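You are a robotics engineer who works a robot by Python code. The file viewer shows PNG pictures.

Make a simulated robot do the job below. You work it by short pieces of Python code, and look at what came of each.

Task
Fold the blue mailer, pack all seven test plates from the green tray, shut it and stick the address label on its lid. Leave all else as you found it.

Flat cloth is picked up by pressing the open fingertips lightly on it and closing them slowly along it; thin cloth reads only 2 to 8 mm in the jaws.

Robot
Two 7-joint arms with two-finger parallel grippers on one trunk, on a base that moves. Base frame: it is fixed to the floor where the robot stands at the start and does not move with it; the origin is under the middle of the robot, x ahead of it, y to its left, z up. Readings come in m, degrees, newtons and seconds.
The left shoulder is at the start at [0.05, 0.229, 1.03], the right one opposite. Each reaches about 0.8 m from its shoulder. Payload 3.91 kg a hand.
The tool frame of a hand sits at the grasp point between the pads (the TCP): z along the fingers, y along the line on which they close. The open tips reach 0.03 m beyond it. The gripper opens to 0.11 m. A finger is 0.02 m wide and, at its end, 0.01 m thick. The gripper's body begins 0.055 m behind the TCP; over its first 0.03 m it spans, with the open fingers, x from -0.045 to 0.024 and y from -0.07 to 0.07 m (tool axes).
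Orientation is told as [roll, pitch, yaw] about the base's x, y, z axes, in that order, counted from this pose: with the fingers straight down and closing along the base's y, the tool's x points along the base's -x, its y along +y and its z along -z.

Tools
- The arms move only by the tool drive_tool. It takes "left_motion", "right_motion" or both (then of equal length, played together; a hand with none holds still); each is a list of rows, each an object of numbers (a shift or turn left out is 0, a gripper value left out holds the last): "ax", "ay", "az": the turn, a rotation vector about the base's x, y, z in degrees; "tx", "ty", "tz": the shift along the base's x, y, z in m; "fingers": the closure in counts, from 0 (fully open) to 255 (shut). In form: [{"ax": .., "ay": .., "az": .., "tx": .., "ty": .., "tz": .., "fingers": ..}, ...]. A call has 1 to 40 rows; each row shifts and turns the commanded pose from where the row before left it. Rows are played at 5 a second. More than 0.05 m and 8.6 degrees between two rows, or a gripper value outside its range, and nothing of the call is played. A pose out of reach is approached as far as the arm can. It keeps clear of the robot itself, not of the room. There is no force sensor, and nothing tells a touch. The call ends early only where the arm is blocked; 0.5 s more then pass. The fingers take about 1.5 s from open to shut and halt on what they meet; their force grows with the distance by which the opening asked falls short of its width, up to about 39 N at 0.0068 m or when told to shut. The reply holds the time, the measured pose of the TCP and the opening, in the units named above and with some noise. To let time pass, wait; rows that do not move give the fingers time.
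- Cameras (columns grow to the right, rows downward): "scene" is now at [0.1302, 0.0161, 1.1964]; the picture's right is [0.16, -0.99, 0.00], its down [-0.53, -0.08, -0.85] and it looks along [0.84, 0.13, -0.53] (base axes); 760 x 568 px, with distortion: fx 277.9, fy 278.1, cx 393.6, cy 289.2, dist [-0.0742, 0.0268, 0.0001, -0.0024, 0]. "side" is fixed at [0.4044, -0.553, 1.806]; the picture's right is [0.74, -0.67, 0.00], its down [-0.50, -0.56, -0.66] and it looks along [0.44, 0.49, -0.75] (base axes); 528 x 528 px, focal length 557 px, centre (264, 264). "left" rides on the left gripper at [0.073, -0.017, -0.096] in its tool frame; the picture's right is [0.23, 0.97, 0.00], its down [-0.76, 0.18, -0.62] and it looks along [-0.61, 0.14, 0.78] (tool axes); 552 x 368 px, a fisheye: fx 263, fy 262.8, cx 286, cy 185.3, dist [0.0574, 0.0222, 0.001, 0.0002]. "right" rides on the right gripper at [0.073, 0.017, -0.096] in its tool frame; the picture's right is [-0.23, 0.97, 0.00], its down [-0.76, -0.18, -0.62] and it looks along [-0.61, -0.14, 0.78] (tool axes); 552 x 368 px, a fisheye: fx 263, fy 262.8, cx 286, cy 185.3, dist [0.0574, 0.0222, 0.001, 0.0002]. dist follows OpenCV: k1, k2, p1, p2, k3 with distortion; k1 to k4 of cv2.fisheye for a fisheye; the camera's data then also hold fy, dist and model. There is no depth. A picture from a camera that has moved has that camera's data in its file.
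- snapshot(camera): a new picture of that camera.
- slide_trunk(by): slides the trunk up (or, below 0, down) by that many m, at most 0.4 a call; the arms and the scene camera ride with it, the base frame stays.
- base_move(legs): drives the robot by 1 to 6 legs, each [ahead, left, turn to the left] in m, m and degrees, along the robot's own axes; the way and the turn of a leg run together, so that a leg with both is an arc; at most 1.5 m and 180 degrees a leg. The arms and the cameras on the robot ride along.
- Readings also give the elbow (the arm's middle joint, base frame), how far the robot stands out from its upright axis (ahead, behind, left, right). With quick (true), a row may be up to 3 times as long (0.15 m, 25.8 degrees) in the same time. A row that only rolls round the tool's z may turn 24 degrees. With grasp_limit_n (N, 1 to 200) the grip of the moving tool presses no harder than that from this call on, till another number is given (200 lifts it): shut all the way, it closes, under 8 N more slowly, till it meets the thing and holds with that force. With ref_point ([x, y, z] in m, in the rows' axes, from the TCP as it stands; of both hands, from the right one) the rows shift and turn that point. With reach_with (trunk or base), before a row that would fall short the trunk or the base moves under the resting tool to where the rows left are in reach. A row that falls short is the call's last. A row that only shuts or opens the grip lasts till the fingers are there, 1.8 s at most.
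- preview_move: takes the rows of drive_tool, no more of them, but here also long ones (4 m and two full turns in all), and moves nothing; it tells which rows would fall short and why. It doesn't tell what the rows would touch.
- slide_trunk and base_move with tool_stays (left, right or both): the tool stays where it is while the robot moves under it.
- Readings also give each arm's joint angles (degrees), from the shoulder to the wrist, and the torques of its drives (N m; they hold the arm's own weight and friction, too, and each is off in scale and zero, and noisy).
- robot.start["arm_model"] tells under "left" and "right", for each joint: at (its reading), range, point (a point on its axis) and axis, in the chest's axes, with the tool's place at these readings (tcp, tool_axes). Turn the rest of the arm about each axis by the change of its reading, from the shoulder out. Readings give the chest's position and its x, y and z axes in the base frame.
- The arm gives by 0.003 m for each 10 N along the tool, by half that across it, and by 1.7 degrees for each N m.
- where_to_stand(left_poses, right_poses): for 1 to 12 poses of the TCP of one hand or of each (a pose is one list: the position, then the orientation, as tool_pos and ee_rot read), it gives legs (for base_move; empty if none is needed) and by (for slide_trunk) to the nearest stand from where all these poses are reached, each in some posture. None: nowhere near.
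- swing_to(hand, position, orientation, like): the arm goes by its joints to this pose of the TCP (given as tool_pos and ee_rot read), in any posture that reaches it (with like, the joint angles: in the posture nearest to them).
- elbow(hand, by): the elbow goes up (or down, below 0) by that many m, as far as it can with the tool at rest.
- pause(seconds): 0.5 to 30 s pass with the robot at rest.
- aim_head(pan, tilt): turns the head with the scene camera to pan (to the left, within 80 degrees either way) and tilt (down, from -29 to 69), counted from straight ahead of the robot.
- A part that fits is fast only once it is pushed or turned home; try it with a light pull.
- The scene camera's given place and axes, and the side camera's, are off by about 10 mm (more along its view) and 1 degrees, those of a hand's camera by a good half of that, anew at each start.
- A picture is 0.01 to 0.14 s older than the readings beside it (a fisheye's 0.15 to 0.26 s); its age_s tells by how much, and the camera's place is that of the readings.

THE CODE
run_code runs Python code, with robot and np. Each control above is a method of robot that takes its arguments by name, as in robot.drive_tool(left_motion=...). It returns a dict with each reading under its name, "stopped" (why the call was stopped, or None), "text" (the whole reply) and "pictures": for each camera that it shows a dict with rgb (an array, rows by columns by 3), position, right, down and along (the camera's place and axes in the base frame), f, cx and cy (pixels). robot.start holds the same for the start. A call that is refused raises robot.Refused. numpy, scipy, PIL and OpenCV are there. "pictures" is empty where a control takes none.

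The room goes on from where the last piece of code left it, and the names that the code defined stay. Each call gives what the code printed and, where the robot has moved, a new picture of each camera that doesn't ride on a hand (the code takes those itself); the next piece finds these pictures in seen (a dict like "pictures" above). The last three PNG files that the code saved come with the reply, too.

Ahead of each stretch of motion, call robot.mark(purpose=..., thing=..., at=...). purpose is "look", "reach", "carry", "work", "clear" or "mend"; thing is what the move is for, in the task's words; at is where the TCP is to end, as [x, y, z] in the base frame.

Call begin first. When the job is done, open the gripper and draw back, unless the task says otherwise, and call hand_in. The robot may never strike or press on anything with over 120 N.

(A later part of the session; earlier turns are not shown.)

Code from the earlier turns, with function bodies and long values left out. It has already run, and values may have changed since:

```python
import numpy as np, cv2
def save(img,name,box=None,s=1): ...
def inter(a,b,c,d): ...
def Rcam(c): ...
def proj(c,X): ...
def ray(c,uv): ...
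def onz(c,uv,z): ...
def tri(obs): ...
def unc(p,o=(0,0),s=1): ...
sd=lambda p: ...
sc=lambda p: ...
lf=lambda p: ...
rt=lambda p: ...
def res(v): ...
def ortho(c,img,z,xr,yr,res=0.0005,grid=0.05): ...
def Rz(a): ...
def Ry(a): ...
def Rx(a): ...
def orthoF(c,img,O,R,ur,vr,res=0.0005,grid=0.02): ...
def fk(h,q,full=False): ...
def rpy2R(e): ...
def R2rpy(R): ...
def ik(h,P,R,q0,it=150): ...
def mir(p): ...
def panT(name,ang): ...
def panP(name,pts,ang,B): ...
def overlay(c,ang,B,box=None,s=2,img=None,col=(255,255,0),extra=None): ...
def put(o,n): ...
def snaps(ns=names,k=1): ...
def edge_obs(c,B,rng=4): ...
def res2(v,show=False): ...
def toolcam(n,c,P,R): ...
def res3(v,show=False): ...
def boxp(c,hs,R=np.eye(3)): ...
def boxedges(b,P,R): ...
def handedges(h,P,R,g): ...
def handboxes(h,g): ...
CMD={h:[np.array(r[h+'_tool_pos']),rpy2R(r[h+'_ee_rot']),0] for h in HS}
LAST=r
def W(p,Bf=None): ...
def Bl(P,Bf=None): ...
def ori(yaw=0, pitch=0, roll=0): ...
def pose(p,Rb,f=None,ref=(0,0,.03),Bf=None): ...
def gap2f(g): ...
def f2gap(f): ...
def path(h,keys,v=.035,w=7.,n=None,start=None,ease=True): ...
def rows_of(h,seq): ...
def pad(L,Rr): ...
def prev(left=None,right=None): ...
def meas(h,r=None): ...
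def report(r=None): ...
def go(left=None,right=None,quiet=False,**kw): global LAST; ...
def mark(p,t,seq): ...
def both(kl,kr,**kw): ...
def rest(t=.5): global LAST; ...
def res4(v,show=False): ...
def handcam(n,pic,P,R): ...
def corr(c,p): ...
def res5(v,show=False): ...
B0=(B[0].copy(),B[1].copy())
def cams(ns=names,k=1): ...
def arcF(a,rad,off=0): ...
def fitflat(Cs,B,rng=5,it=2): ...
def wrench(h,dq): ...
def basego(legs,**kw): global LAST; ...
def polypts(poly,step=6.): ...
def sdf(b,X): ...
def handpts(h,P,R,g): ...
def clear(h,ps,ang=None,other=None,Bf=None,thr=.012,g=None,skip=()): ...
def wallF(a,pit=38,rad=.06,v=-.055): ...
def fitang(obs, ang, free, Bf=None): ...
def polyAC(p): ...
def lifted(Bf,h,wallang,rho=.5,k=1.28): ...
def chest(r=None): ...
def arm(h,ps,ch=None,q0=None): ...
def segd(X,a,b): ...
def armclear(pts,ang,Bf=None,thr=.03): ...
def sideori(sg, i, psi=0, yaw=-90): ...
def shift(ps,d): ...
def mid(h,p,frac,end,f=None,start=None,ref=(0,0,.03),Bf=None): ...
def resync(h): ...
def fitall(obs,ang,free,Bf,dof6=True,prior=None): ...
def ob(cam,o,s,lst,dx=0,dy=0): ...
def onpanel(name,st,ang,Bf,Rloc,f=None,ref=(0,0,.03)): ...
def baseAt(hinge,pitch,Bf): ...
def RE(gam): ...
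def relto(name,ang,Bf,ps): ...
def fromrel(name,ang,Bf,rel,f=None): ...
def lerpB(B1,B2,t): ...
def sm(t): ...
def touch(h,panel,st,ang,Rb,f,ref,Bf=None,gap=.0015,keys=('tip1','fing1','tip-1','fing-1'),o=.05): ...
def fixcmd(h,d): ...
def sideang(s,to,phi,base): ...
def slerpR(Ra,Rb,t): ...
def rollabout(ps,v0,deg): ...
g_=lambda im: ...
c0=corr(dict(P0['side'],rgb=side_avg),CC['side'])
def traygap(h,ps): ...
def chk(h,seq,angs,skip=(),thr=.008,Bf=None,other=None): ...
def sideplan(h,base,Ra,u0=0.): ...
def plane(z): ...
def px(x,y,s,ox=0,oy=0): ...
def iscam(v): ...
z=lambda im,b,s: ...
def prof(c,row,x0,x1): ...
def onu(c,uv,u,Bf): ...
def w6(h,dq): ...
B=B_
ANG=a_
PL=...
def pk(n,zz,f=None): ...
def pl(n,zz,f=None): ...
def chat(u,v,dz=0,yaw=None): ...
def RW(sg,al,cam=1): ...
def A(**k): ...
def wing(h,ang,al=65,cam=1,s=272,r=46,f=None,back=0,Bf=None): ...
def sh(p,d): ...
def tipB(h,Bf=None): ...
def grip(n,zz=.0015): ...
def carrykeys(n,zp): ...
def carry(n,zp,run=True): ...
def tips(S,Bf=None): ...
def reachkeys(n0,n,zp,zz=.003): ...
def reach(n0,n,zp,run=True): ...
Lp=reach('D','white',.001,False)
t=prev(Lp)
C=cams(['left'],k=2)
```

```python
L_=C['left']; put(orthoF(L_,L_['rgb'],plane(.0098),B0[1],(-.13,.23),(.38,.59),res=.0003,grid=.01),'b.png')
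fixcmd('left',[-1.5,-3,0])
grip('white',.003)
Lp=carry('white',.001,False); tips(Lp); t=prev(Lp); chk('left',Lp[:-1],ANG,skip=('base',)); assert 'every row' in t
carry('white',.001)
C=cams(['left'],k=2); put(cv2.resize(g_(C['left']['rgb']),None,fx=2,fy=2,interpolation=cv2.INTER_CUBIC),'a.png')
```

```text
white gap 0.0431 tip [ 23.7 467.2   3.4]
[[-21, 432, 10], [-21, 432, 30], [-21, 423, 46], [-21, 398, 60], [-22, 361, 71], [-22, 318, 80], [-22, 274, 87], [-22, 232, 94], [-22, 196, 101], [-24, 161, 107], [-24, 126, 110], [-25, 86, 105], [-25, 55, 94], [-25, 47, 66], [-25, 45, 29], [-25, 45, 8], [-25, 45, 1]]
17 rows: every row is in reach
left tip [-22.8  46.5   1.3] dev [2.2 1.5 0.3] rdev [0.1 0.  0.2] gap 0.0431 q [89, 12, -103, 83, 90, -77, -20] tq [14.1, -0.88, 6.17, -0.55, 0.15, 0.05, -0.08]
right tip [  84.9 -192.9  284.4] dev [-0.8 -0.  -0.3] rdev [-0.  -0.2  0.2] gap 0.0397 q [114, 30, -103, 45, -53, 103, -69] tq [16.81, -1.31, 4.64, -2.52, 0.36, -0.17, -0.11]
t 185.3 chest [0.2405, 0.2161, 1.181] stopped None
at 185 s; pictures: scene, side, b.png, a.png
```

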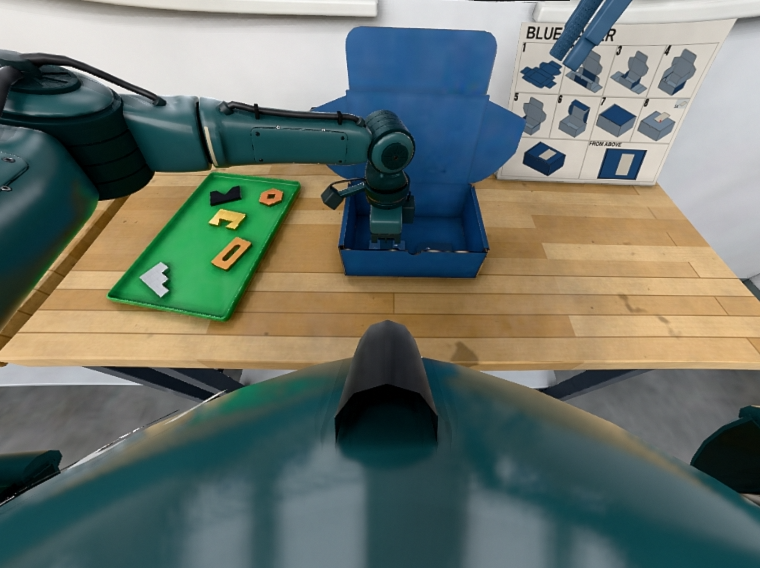

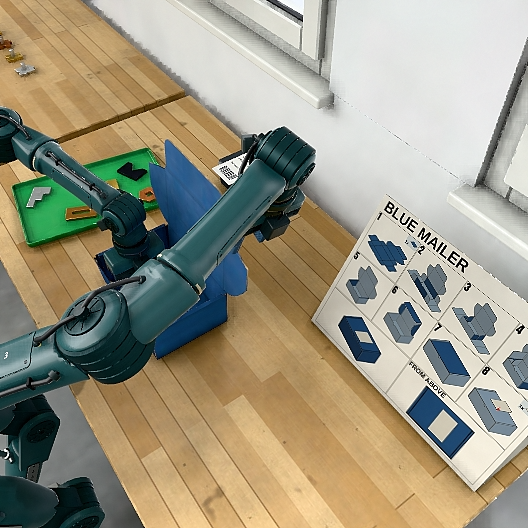

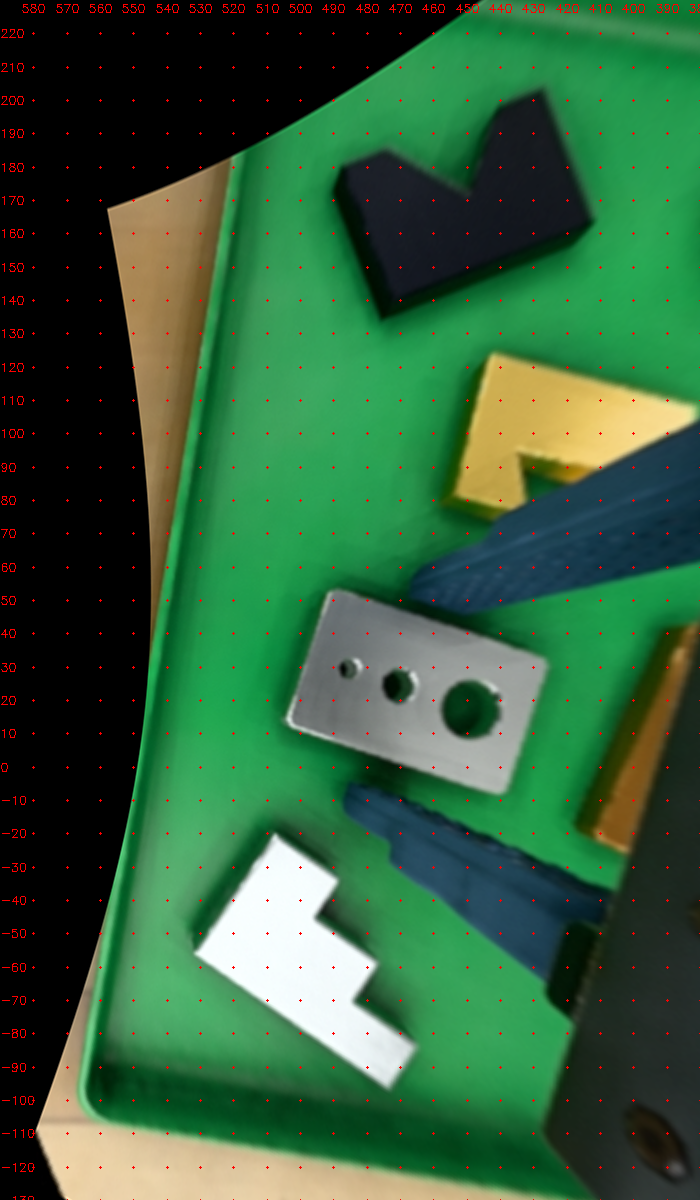

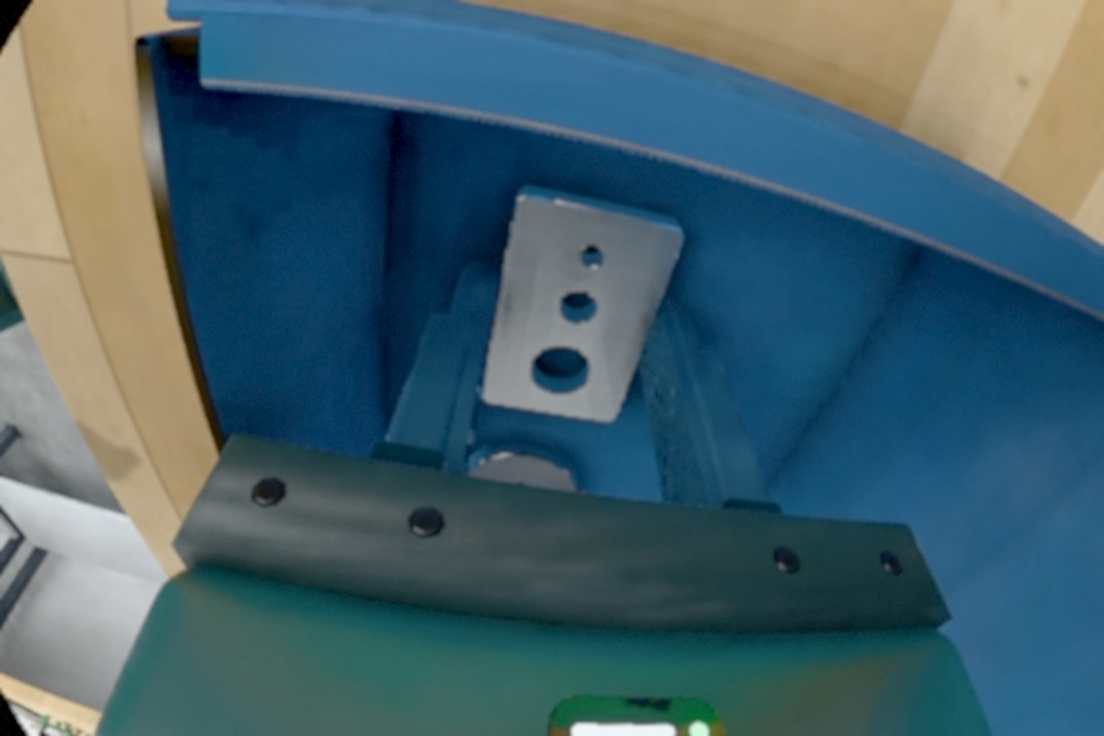

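```python
C=cams(['side','scene'],k=4)
o1=orthoF(c0,c0['rgb'],plane(.008),B0[1],(-.16,.27),(.27,.59),res=.0005); o2=orthoF(C['side'],C['side']['rgb'],plane(.008),B0[1],(-.16,.27),(.27,.59),res=.0005)
put(np.hstack([o1,o2]),'a.png')
put(orthoF(C['scene'],C['scene']['rgb'],plane(.008),B0[1],(-.16,.27),(.27,.59),res=.0005),'b.png')
```

```text
at 185 s; pictures: a.png, b.png
```

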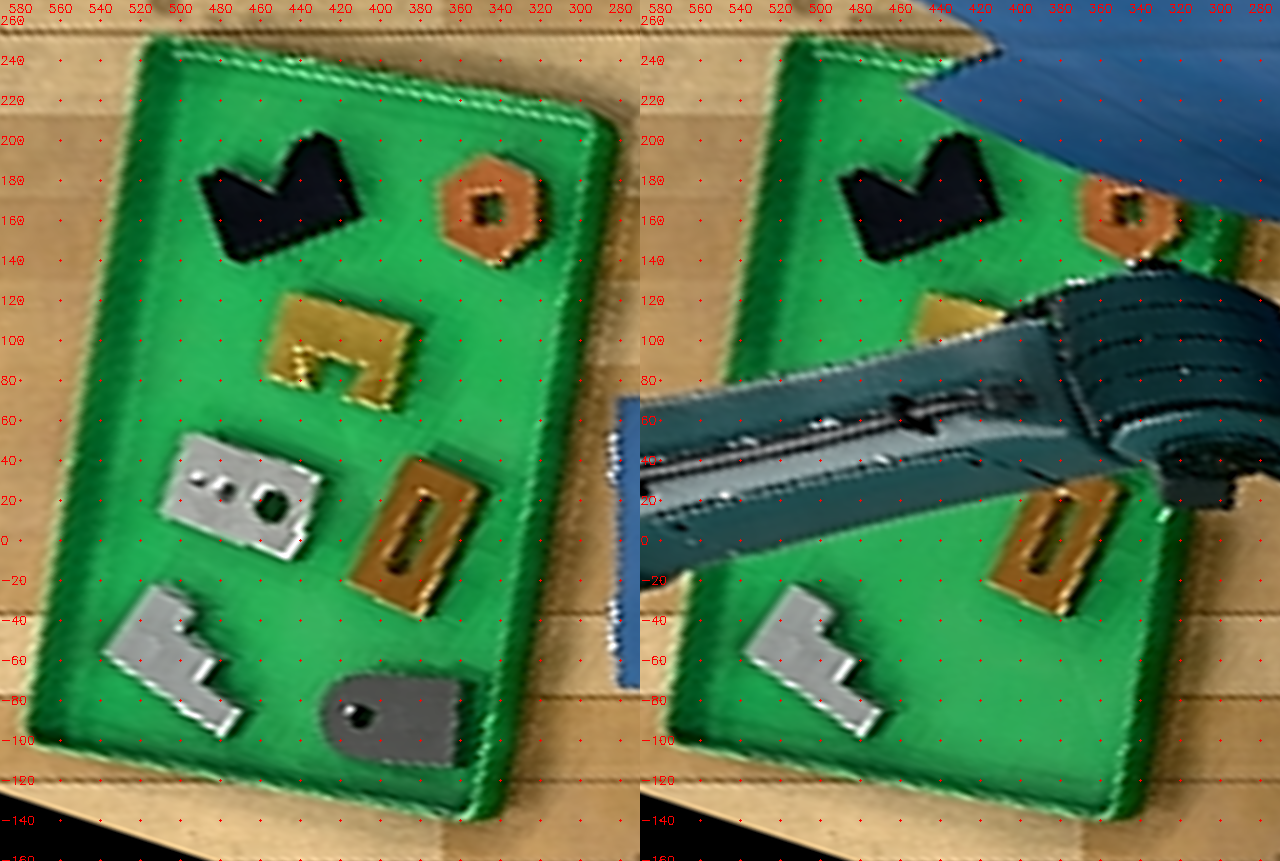

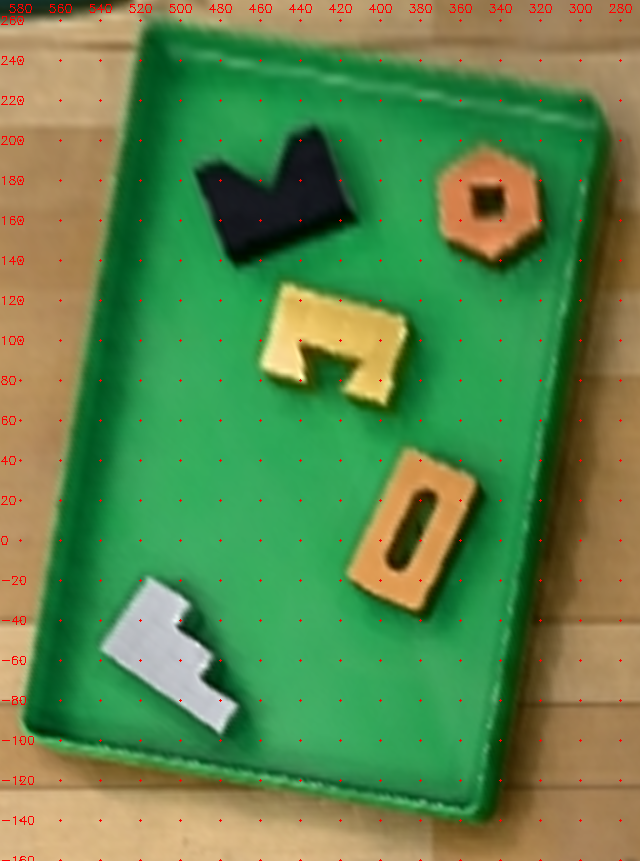

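```python
fixcmd('left',[1.5,2,0]); CMD['left'][0]=CMD['left'][0]
PL['step'].update(p=(-47.3,510.5),o=.060); PL['white']['w']=.044
def cycle_reach(n0,n,zp):
    Lp=reach(n0,n,zp,False); t=prev(Lp); chk('left',Lp[2:-1],ANG,skip=('base',)); assert 'every row' in t
    reach(n0,n,zp)
    C=cams(['left'],k=2); put(cv2.resize(C['left']['rgb'],None,fx=1.6,fy=1.6,interpolation=cv2.INTER_CUBIC),'a.png'); return C
def cycle_carry(n,zp):
    grip(n,.003)
    Lp=carry(n,zp,False); t=prev(Lp); chk('left',Lp[:-1],ANG,skip=('base',)); assert 'every row' in t
    carry(n,zp)
    C=cams(['left'],k=2); put(cv2.resize(g_(C['left']['rgb']),None,fx=1.6,fy=1.6,interpolation=cv2.INTER_CUBIC),'a.png'); return C
C=cycle_reach('white','step',.001)
```

```text
20 rows: every row is in reach
left tip [-94.6 473.1   2.9] dev [-1.7 -0.   0.3] rdev [-0.1 -0.1  0.2] gap 0.0599 q [87, 78, -101, 101, 86, -76, -101] tq [7.94, -0.78, 5.71, 0.17, 0.19, 0.26, 0.03]
right tip [  85.1 -193.1  284.5] dev [-0.6 -0.2 -0.2] rdev [-0.  -0.2  0.2] gap 0.0397 q [114, 30, -103, 45, -54, 102, -69] tq [16.33, -1.52, 4.56, -2.16, 0.32, -0.22, 0.0]
t 189.9 chest [0.2417, 0.2156, 1.1852] stopped None
[-48.9 510.5   3.3]
at 190 s; pictures: scene, side, a.png
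```

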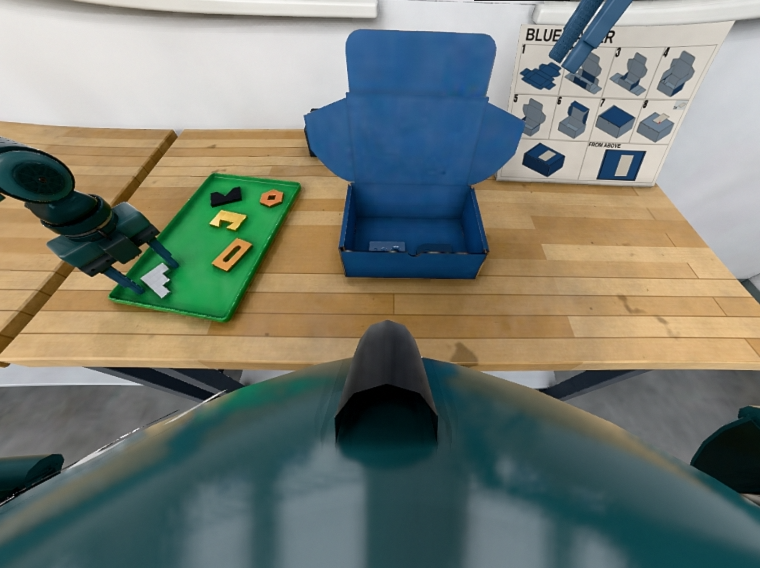

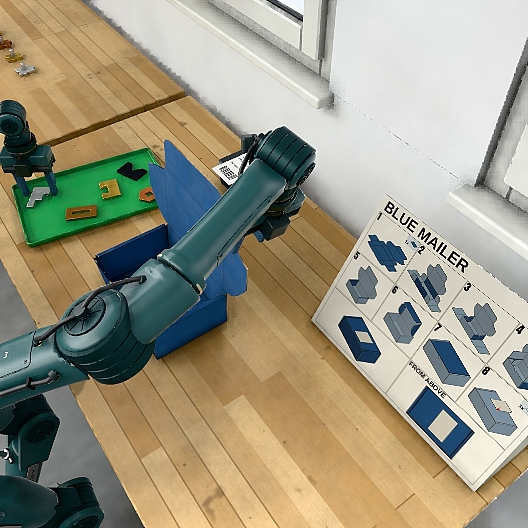

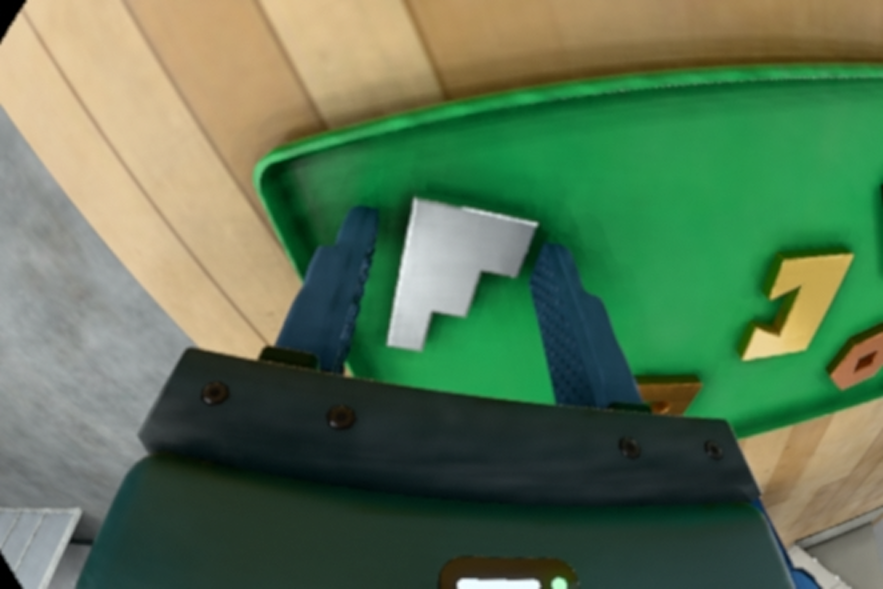

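```python
C=cycle_carry('step',.007)
```

```text
step gap 0.0426 tip [-48.1 508.5   3.2]
18 rows: every row is in reach
left tip [-25.5  62.7   9.7] dev [-0.8 -2.3  2.7] rdev [-0.1 -0.5  0.1] gap 0.0426 q [88, 15, -101, 86, 89, -78, -20] tq [10.52, -1.16, 3.21, 0.68, 0.57, -0.16, -0.05]
right tip [  84.4 -193.2  285.5] dev [-1.3 -0.3  0.8] rdev [-0.  -0.3  0.1] gap 0.0397 q [114, 30, -103, 45, -54, 102, -69] tq [16.73, -1.9, 5.01, -2.32, 0.31, -0.17, -0.02]
t 195.4 chest [0.24, 0.2156, 1.184] stopped None
at 195 s; pictures: scene, side, a.png
```

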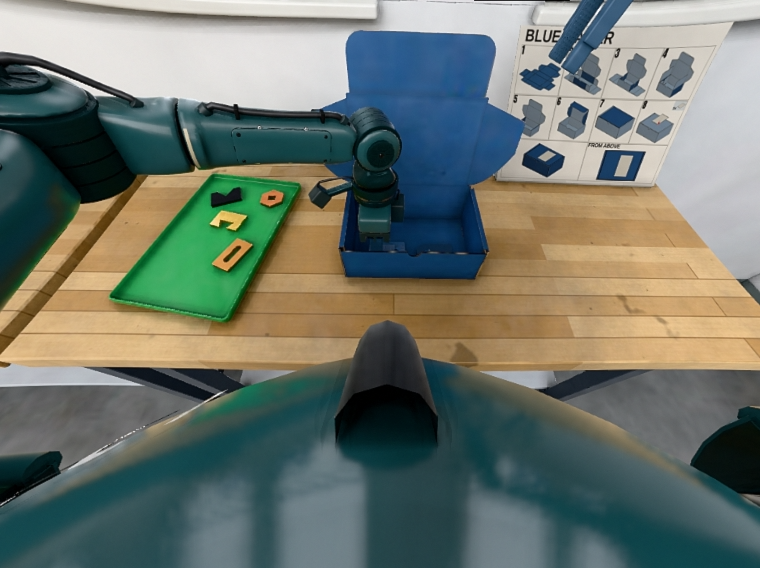

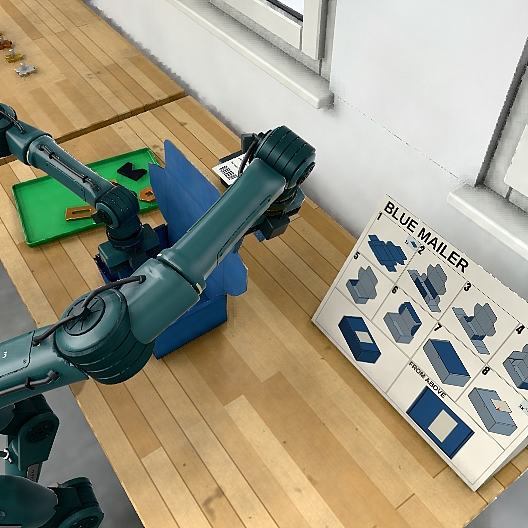

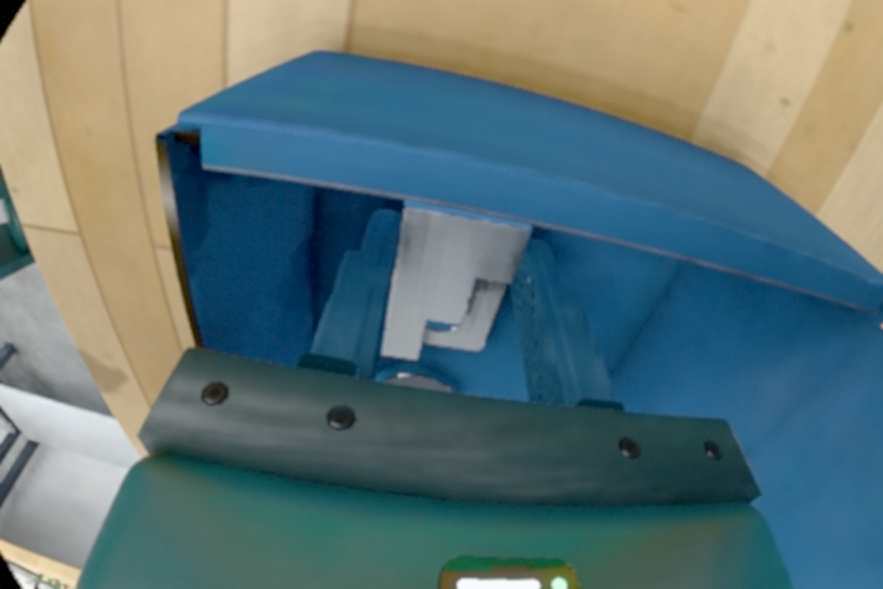

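```python
C=cycle_reach('step','brown',.007)
```

```text
17 rows: every row is in reach
left tip [-40.7 345.4   2. ] dev [-1.   1.  -0.6] rdev [ 0.2 -0.2  0.1] gap 0.0535 q [90, 58, -104, 100, 87, -76, 18] tq [10.35, -0.77, 5.47, 0.63, 0.38, -0.11, -0.05]
right tip [  83.5 -192.6  286.2] dev [-2.2  0.3  1.5] rdev [-0.  -0.2  0.2] gap 0.0397 q [114, 30, -103, 46, -54, 102, -69] tq [15.89, -1.49, 4.93, -1.96, 0.18, -0.26, 0.06]
t 199.5 chest [0.2407, 0.2165, 1.1867] stopped None
[  3.4 382.2   2.4]
at 199 s; pictures: scene, side, a.png
```

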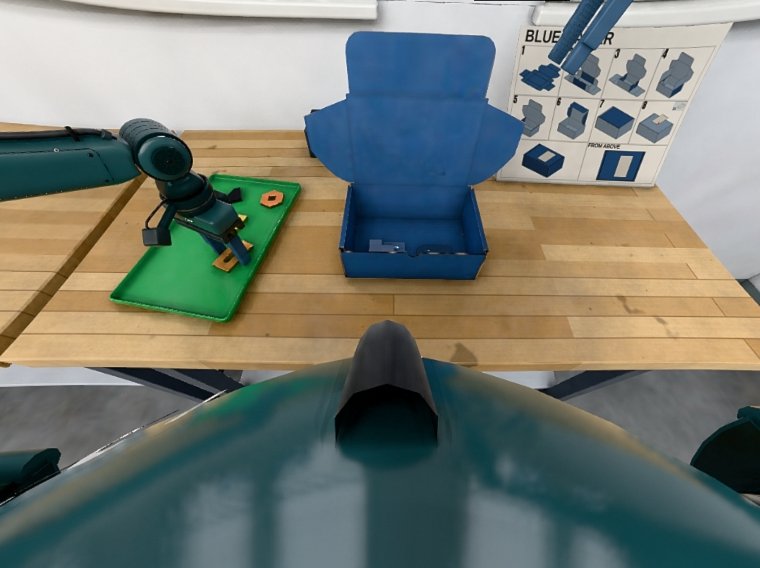

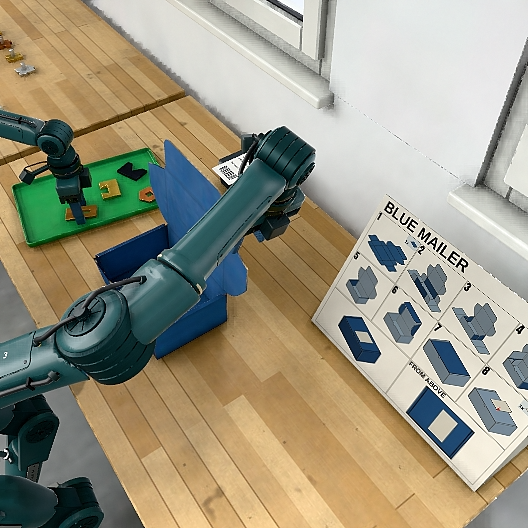

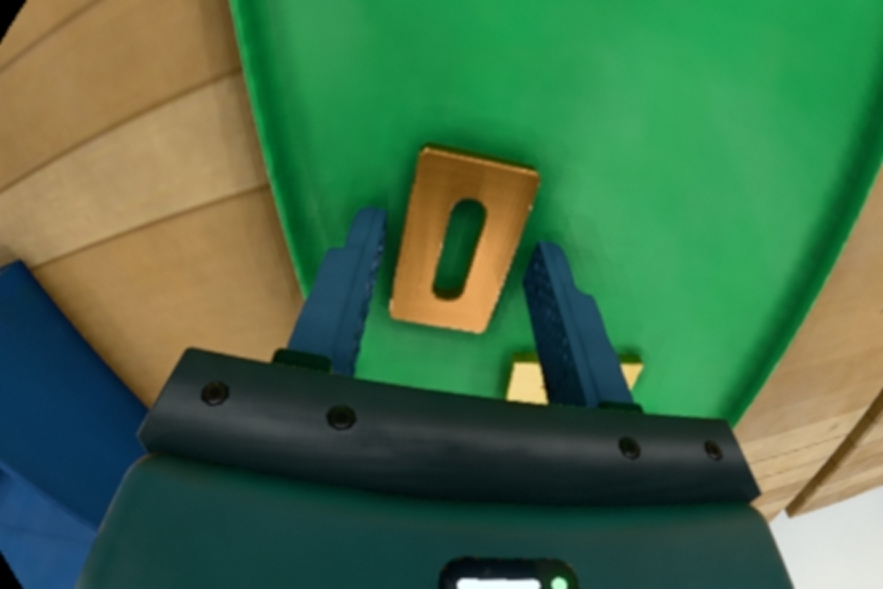

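```python
PL['brown']['w']=.037
C=cycle_carry('brown',.0085)
```

```text
brown gap 0.0393 tip [  2.3 380.8   2.6]
17 rows: every row is in reach
left tip [-27.1 -47.4   9.8] dev [-2.2 -1.4  1.3] rdev [ 0.  -0.3  0.2] gap 0.0393 q [86, -4, -100, 68, 90, -80, -18] tq [12.73, -1.04, 4.19, -0.48, -0.26, 0.23, 0.0]
right tip [  83.9 -192.4  285.6] dev [-1.8  0.4  0.9] rdev [-0.  -0.2  0.2] gap 0.0397 q [114, 30, -102, 46, -54, 102, -69] tq [16.88, -1.89, 4.98, -2.95, 0.35, -0.04, -0.11]
t 204.6 chest [0.2414, 0.2169, 1.1876] stopped None
at 205 s; pictures: scene, side, a.png
```

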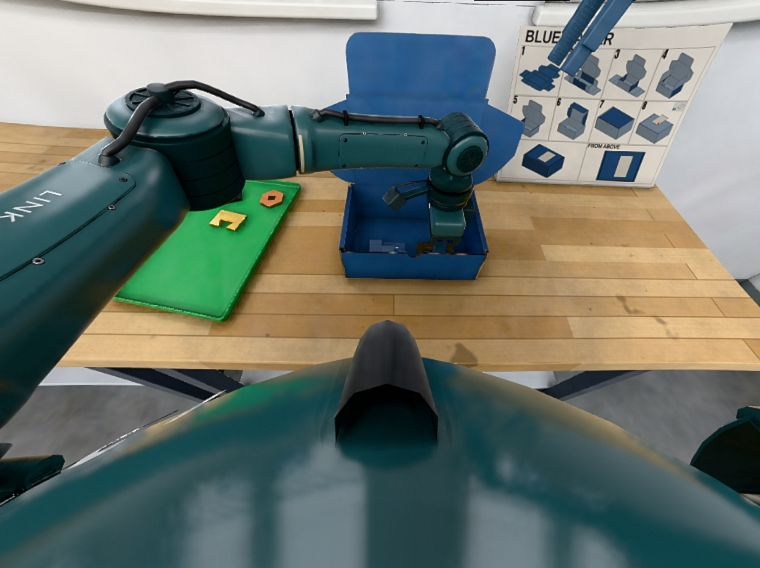

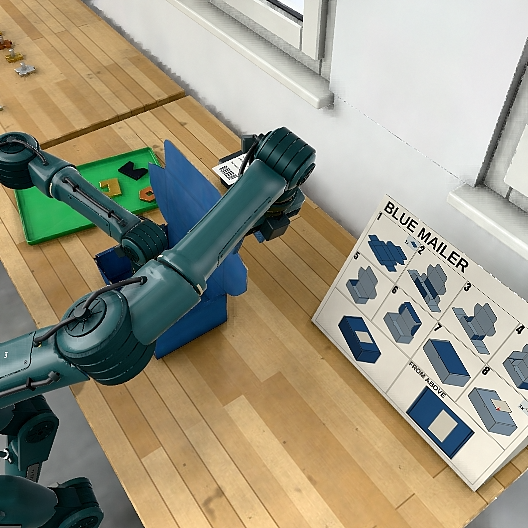

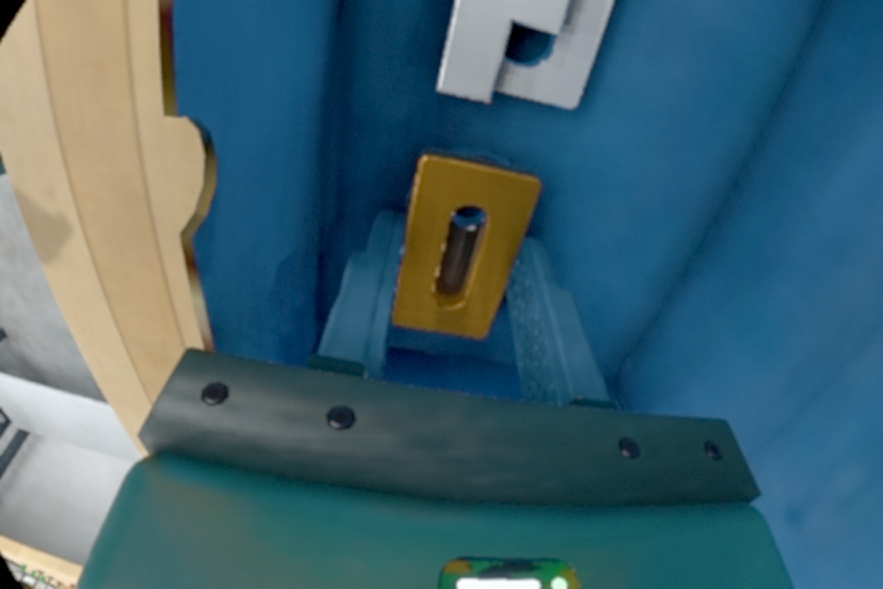

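```python
PL['brown']['w']=.040
C=cycle_reach('brown','C',.0085)
```

```text
20 rows: every row is in reach
9 [('rail', 'wL', 5)]
left tip [ 51.3 384.2   2.6] dev [-0.5 -0.4  0. ] rdev [0.5 0.2 0.1] gap 0.0798 q [85, 47, -98, 71, 90, -79, 10] tq [13.09, 0.54, 5.49, -0.26, 0.13, 0.04, -0.1]
right tip [  83.4 -192.5  286.1] dev [-2.3  0.4  1.4] rdev [-0.  -0.2  0.2] gap 0.0397 q [114, 30, -102, 45, -54, 103, -69] tq [16.48, -1.87, 4.23, -2.24, 0.29, -0.26, -0.03]
t 209.3 chest [0.2413, 0.216, 1.1844] stopped None
[ 95.9 419.9   3. ]
at 209 s; pictures: scene, side, a.png
```

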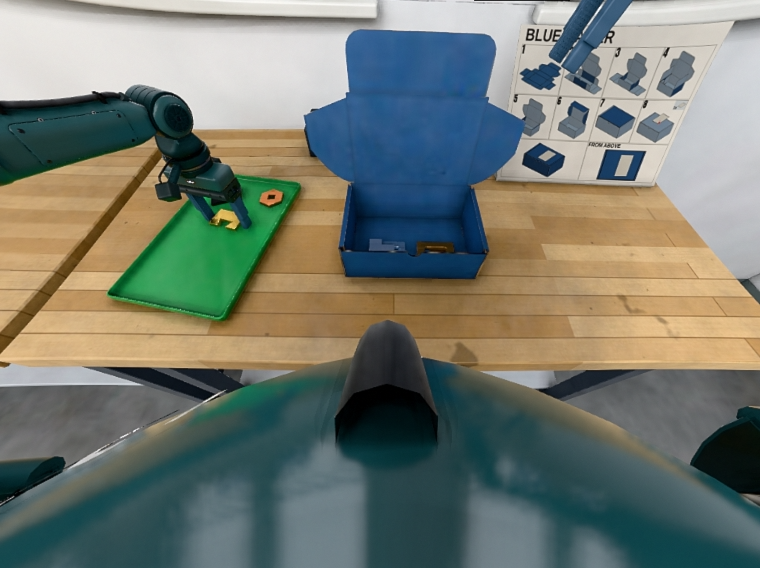

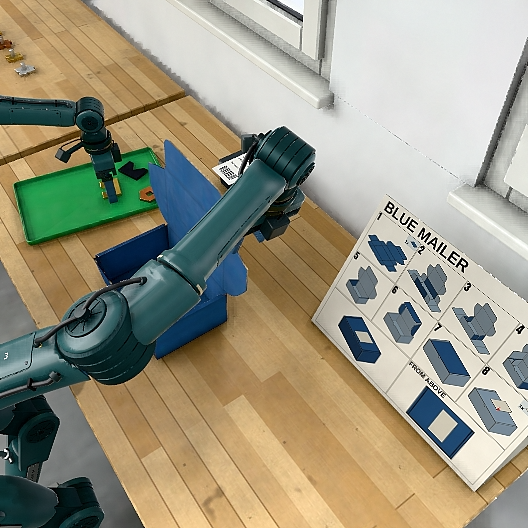

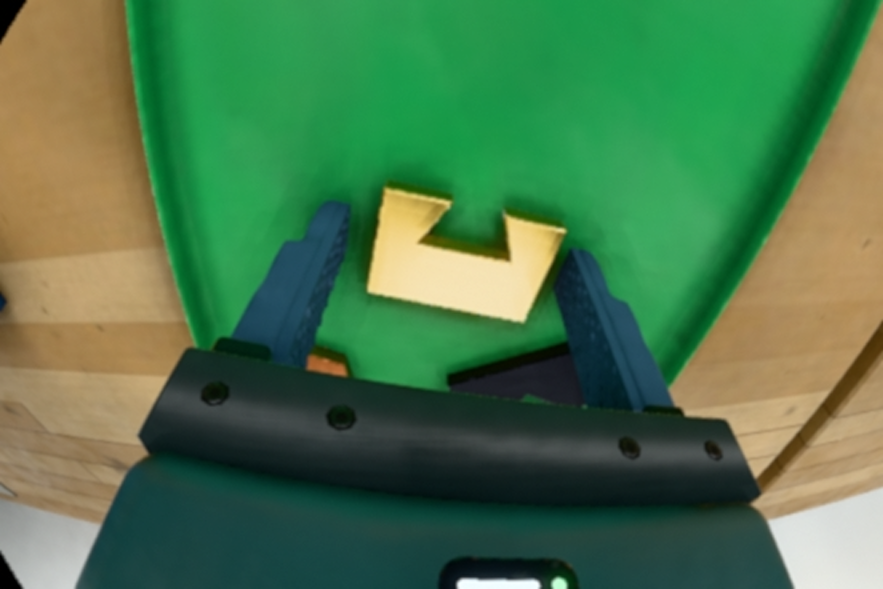

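```python
def carrykeys(n,zp):
    d=PL[n]; e=pl(n,zp); q=np.array(d['q'])/1000; s=pk(n,.03)
    ks=[s,mid('left',(.004,.235,.097),.6,e,start=s),mid('left',(.006,.135,.112),.95,e,start=s)]
    if q[1]<0: ks+=[pose((q[0]-.008,.025,.098),ori(d['qy']))]
    else: ks+=[pose((q[0]-.008,q[1]+.004,.097),ori(d['qy']))]
    return ks+[pl(n,zp+.03),e]
def reachkeys(n0,n,zp,zz=.003):
    d0=PL[n0]; d=PL[n]; f0=gap2f(d0['w']+.010); f=gap2f(d['o']); q=np.array(d0['q'])/1000; e=pk(n,.03,f); s=pl(n0,zp+.03,f0)
    ks=[s,pose((q[0]-.008,.02 if q[1]<0 else q[1]+.003,.094),ori(d0['qy']),f0)]
    ks+=[mid('left',(.006,.135,.108),.05,e,.5*(f0+f),start=s),mid('left',(.004,.235,.092),.4,e,f,start=s)]
    return ks+[e,pk(n,zz,f)]
def reach(n0,n,zp,run=True):
    p=CMD['left']; o=(p[0],p[1],gap2f(PL[n0]['w']+.010))
    Lp=path('left',reachkeys(n0,n,zp),v=.038,w=7.5,start=o)
    if not run: return [o,o]+Lp
    robot.mark(purpose='clear',thing=PL[n0]['name'],at=[float(x) for x in p[0].round(4)]); go(left=[o,o],quiet=True)
    mark('reach',PL[n]['name'],Lp); go(left=Lp); print((tipB('left',B0)*1000).round(1))
def mincl(h,S,ang,skip=('base','table')):
    c=[(x[2],i,x[0],x[1]) for i,s in enumerate(S) for x in clear(h,s,ang,thr=.02) if x[1] not in skip]; return sorted(c)[:4]
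PL['C']['q']=(32,43); PL['V']['q']=(32,-43); PL['hex']['q']=(32,43)
grip('C',.003)
Lp=carry('C',.001,False); tips(Lp); t=prev(Lp); m=mincl('left',Lp,ANG); print(m); assert 'every row' in t and m[0][0]>=5
carry('C',.001)
C=cams(['left'],k=2); put(cv2.resize(g_(C['left']['rgb']),None,fx=1.6,fy=1.6,interpolation=cv2.INTER_CUBIC),'a.png')
```

```text
C gap 0.0635 tip [ 96.  419.7   3. ]
[[52, 384, 11], [52, 384, 31], [46, 372, 51], [33, 342, 68], [18, 303, 81], [7, 262, 91], [4, 226, 99], [4, 191, 106], [5, 155, 111], [8, 117, 111], [15, 74, 107], [23, 48, 98], [29, 44, 71], [32, 43, 31], [32, 43, 8], [32, 43, 1]]
16 rows: every row is in reach
[(11, 14, 'rail', 'lid'), (11, 15, 'rail', 'B'), (11, 15, 'rail', 'lid'), (13, 13, 'rail', 'lid')]
left tip [29.9 43.5  0.4] dev [-2.1  0.4 -0.6] rdev [ 0.2  0.1 -0.3] gap 0.0635 q [84, 6, -97, 66, 88, -81, 58] tq [15.03, -0.05, 5.46, -0.32, 0.14, -0.04, -0.1]
right tip [  83.7 -192.5  286. ] dev [-2.   0.4  1.3] rdev [-0.  -0.2  0.2] gap 0.0397 q [114, 30, -102, 45, -55, 103, -69] tq [16.56, -1.53, 4.96, -1.8, 0.34, -0.21, 0.0]
t 214.0 chest [0.2408, 0.2163, 1.1846] stopped None
at 214 s; pictures: scene, side, a.png
```

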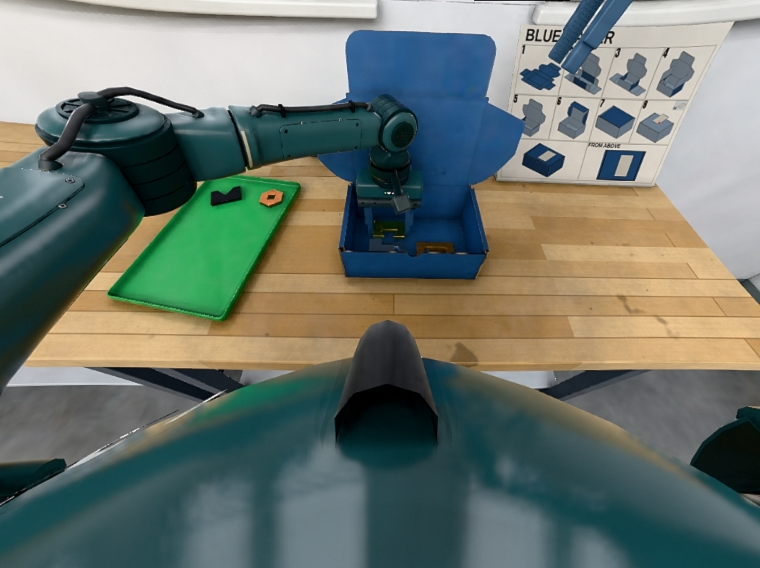

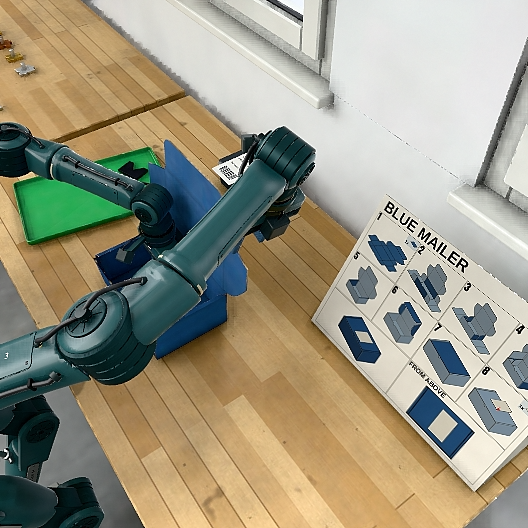

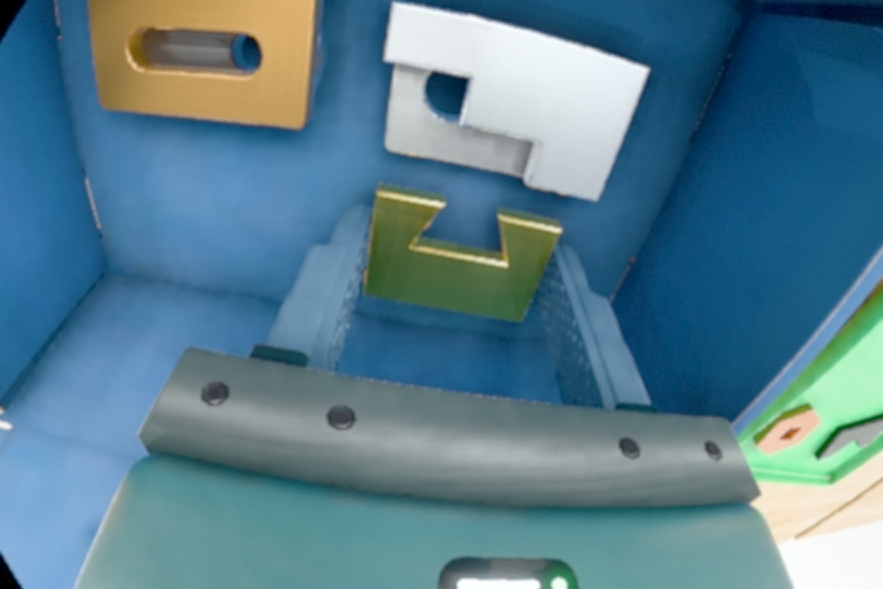

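```python
C=cams(['left'],k=6); L_=C['left']
put(overlay(L_,ANG,B,box=(0,0,552,300),s=2.5,img=g_(L_['rgb'])),'a.png')
put(np.hstack([z(L_['rgb'],(20,0,100,180),5),z(L_['rgb'],(370,10,470,190),5)]),'b.png')
```

```text
at 214 s; pictures: a.png, b.png
```

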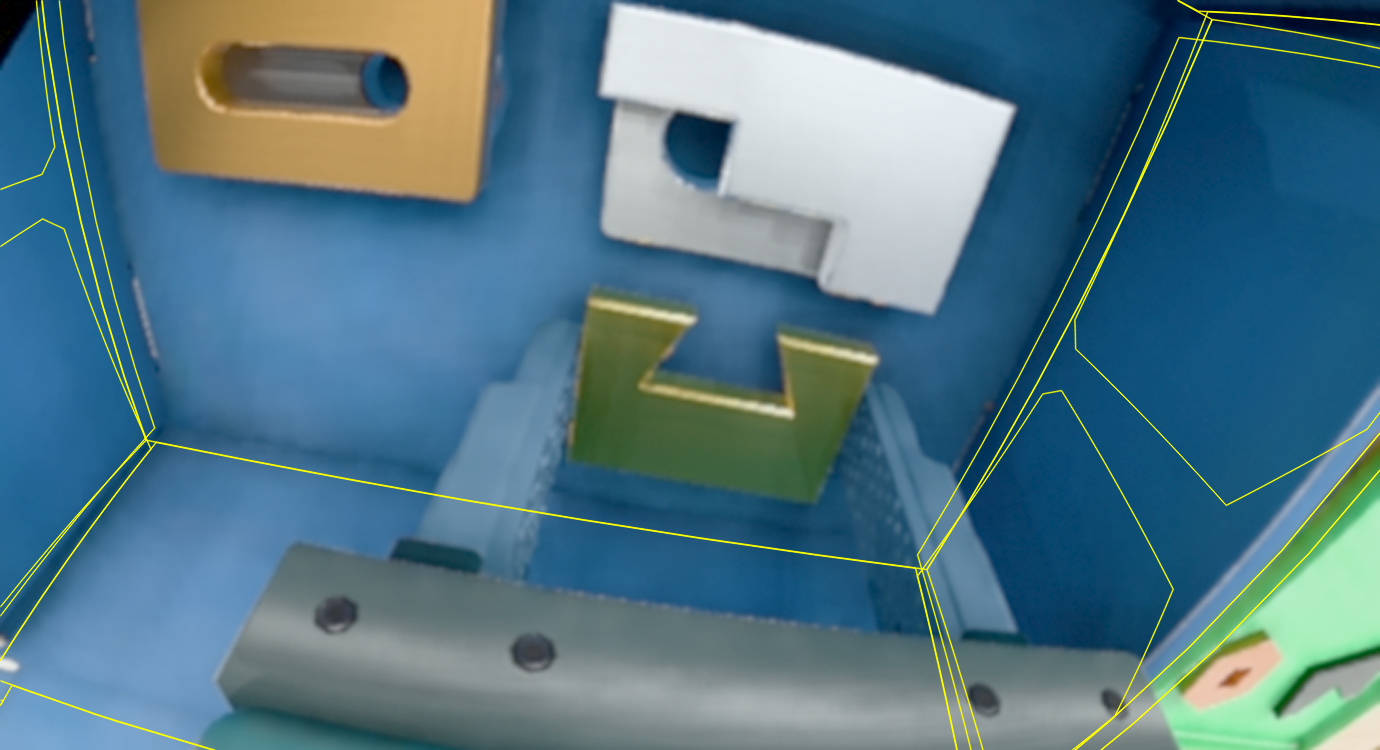

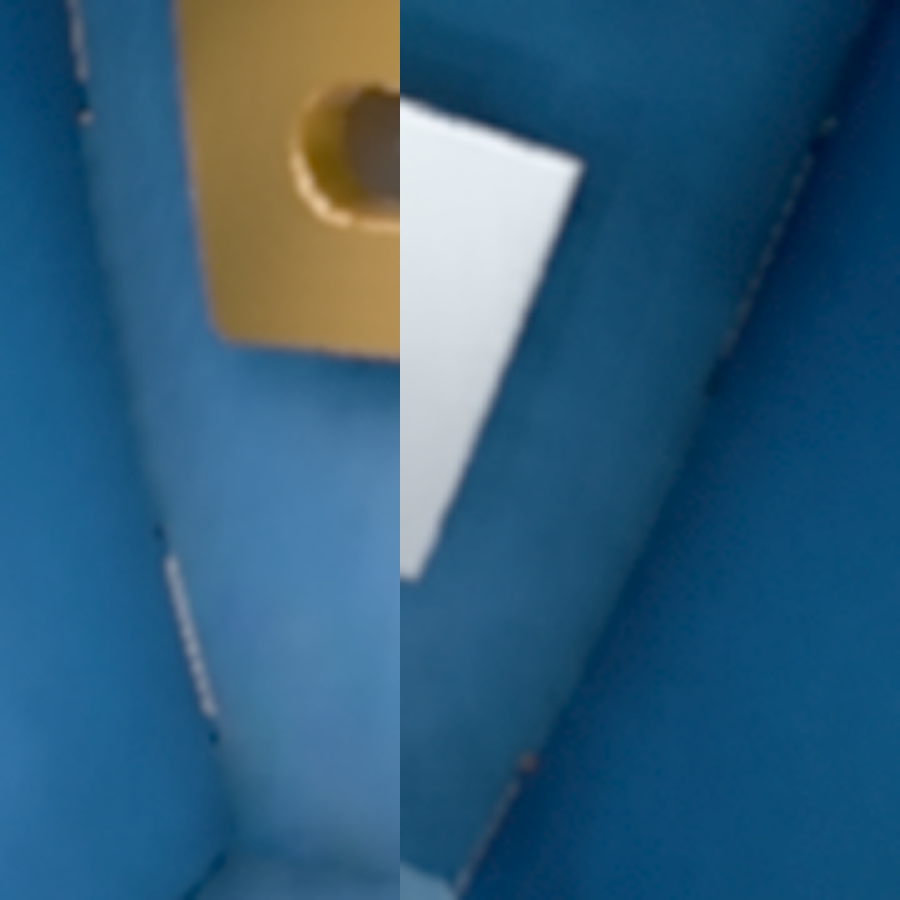

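```python
PL['C']['w']=.0645; PL['V'].update(w=.066,p=(171.5,450.5))
def cycle_reach(n0,n,zp):
    Lp=reach(n0,n,zp,False); t=prev(Lp); m=mincl('left',Lp,ANG); print(m); assert 'every row' in t and m[0][0]>=5
    reach(n0,n,zp)
    C=cams(['left'],k=2); put(cv2.resize(C['left']['rgb'],None,fx=1.6,fy=1.6,interpolation=cv2.INTER_CUBIC),'a.png'); return C
def cycle_carry(n,zp):
    grip(n,.003)
    Lp=carry(n,zp,False); t=prev(Lp); m=mincl('left',Lp,ANG); print(m); assert 'every row' in t and m[0][0]>=5
    carry(n,zp)
    C=cams(['left'],k=2); put(cv2.resize(g_(C['left']['rgb']),None,fx=1.6,fy=1.6,interpolation=cv2.INTER_CUBIC),'a.png'); return C
C=cycle_reach('C','V',.001)
```

```text
19 rows: every row is in reach
[(11, 0, 'rail', 'B'), (11, 0, 'rail', 'lid'), (11, 1, 'rail', 'B'), (11, 1, 'rail', 'lid')]
left tip [125.7 414.8   2.2] dev [-0.8 -1.  -0.4] rdev [0.  0.  0.1] gap 0.0817 q [83, 29, -94, 32, 93, -81, 21] tq [15.03, -0.21, 3.11, 0.16, 0.2, -0.01, -0.04]
right tip [  83.4 -192.6  286. ] dev [-2.3  0.3  1.3] rdev [-0.  -0.2  0.2] gap 0.0397 q [114, 30, -102, 45, -55, 103, -69] tq [16.12, -1.22, 4.77, -1.62, 0.32, -0.17, -0.04]
t 218.5 chest [0.2426, 0.2158, 1.1808] stopped None
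[170.7 449.6   2.6]
at 219 s; pictures: scene, side, a.png
```

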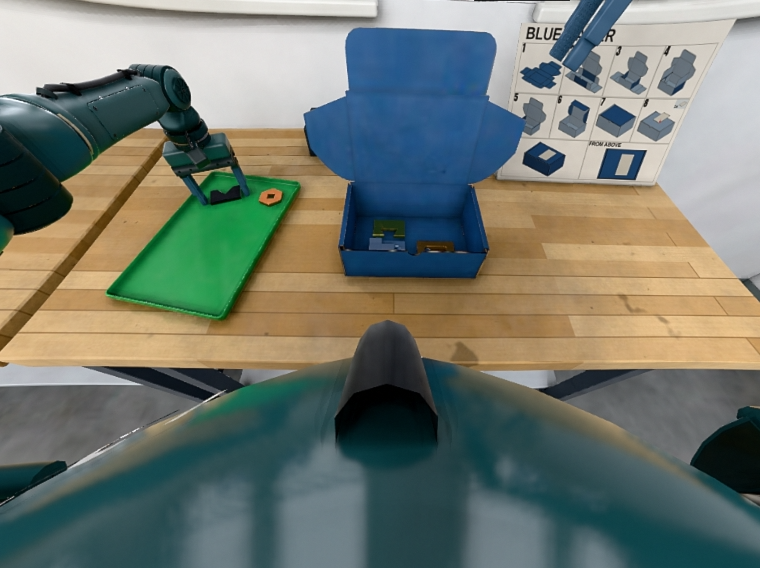

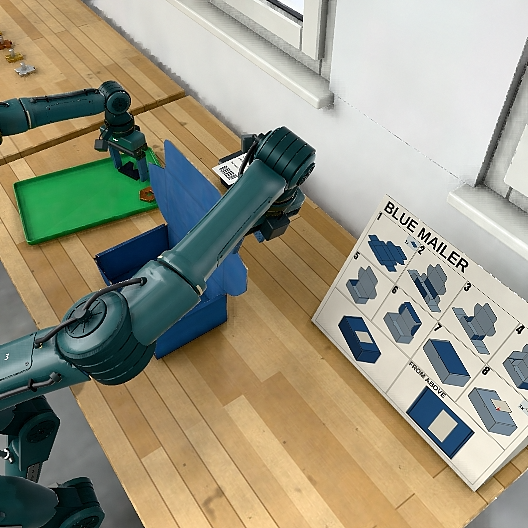

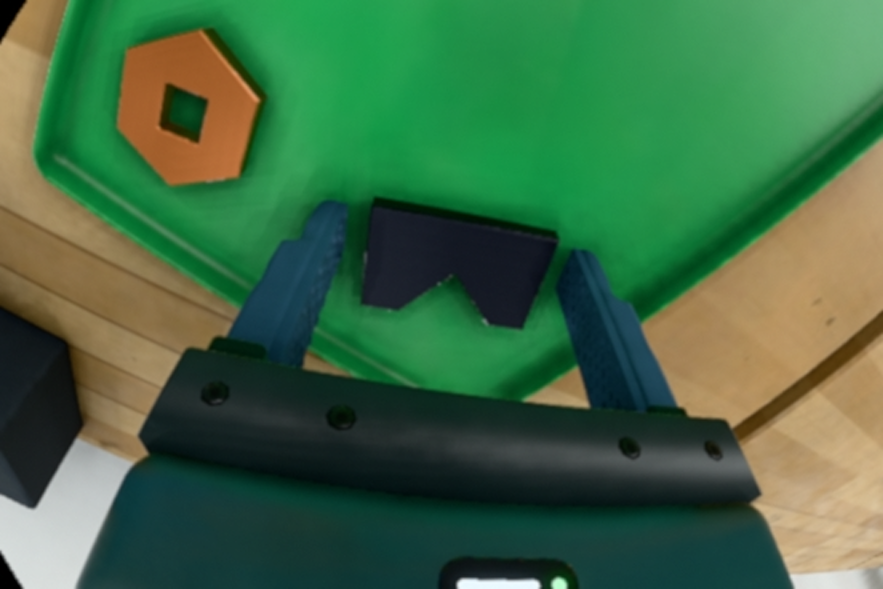

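```python
L_=C['left']; put(orthoF(L_,L_['rgb'],plane(.0105),B0[1],(.10,.25),(.28,.51),res=.00025,grid=.01),'b.png')
PL['V']['q']=(29,-44)
C=cycle_carry('V',.001)
```

```text
V gap 0.0652 tip [170.8 449.3   2.6]
20 rows: every row is in reach
[(13, 19, 'rail', 'iR'), (13, 19, 'rail', 'sR'), (14, 18, 'rail', 'lid'), (14, 19, 'rail', 'B')]
left tip [ 27.9 -45.7   1. ] dev [-1.1 -1.7  0. ] rdev [-0.  -0.1 -0.1] gap 0.0652 q [82, -11, -97, 47, 87, -81, 57] tq [14.49, -1.29, 4.01, 0.39, 0.19, -0.05, -0.08]
right tip [  83.7 -192.4  285.7] dev [-2.   0.5  1. ] rdev [-0.  -0.2  0.2] gap 0.0397 q [112, 32, -102, 48, -55, 101, -68] tq [16.3, -1.3, 4.98, -2.2, 0.32, -0.17, 0.03]
t 224.6 chest [0.2424, 0.2161, 1.1986] stopped None
at 225 s; pictures: scene, side, b.png, a.png
```

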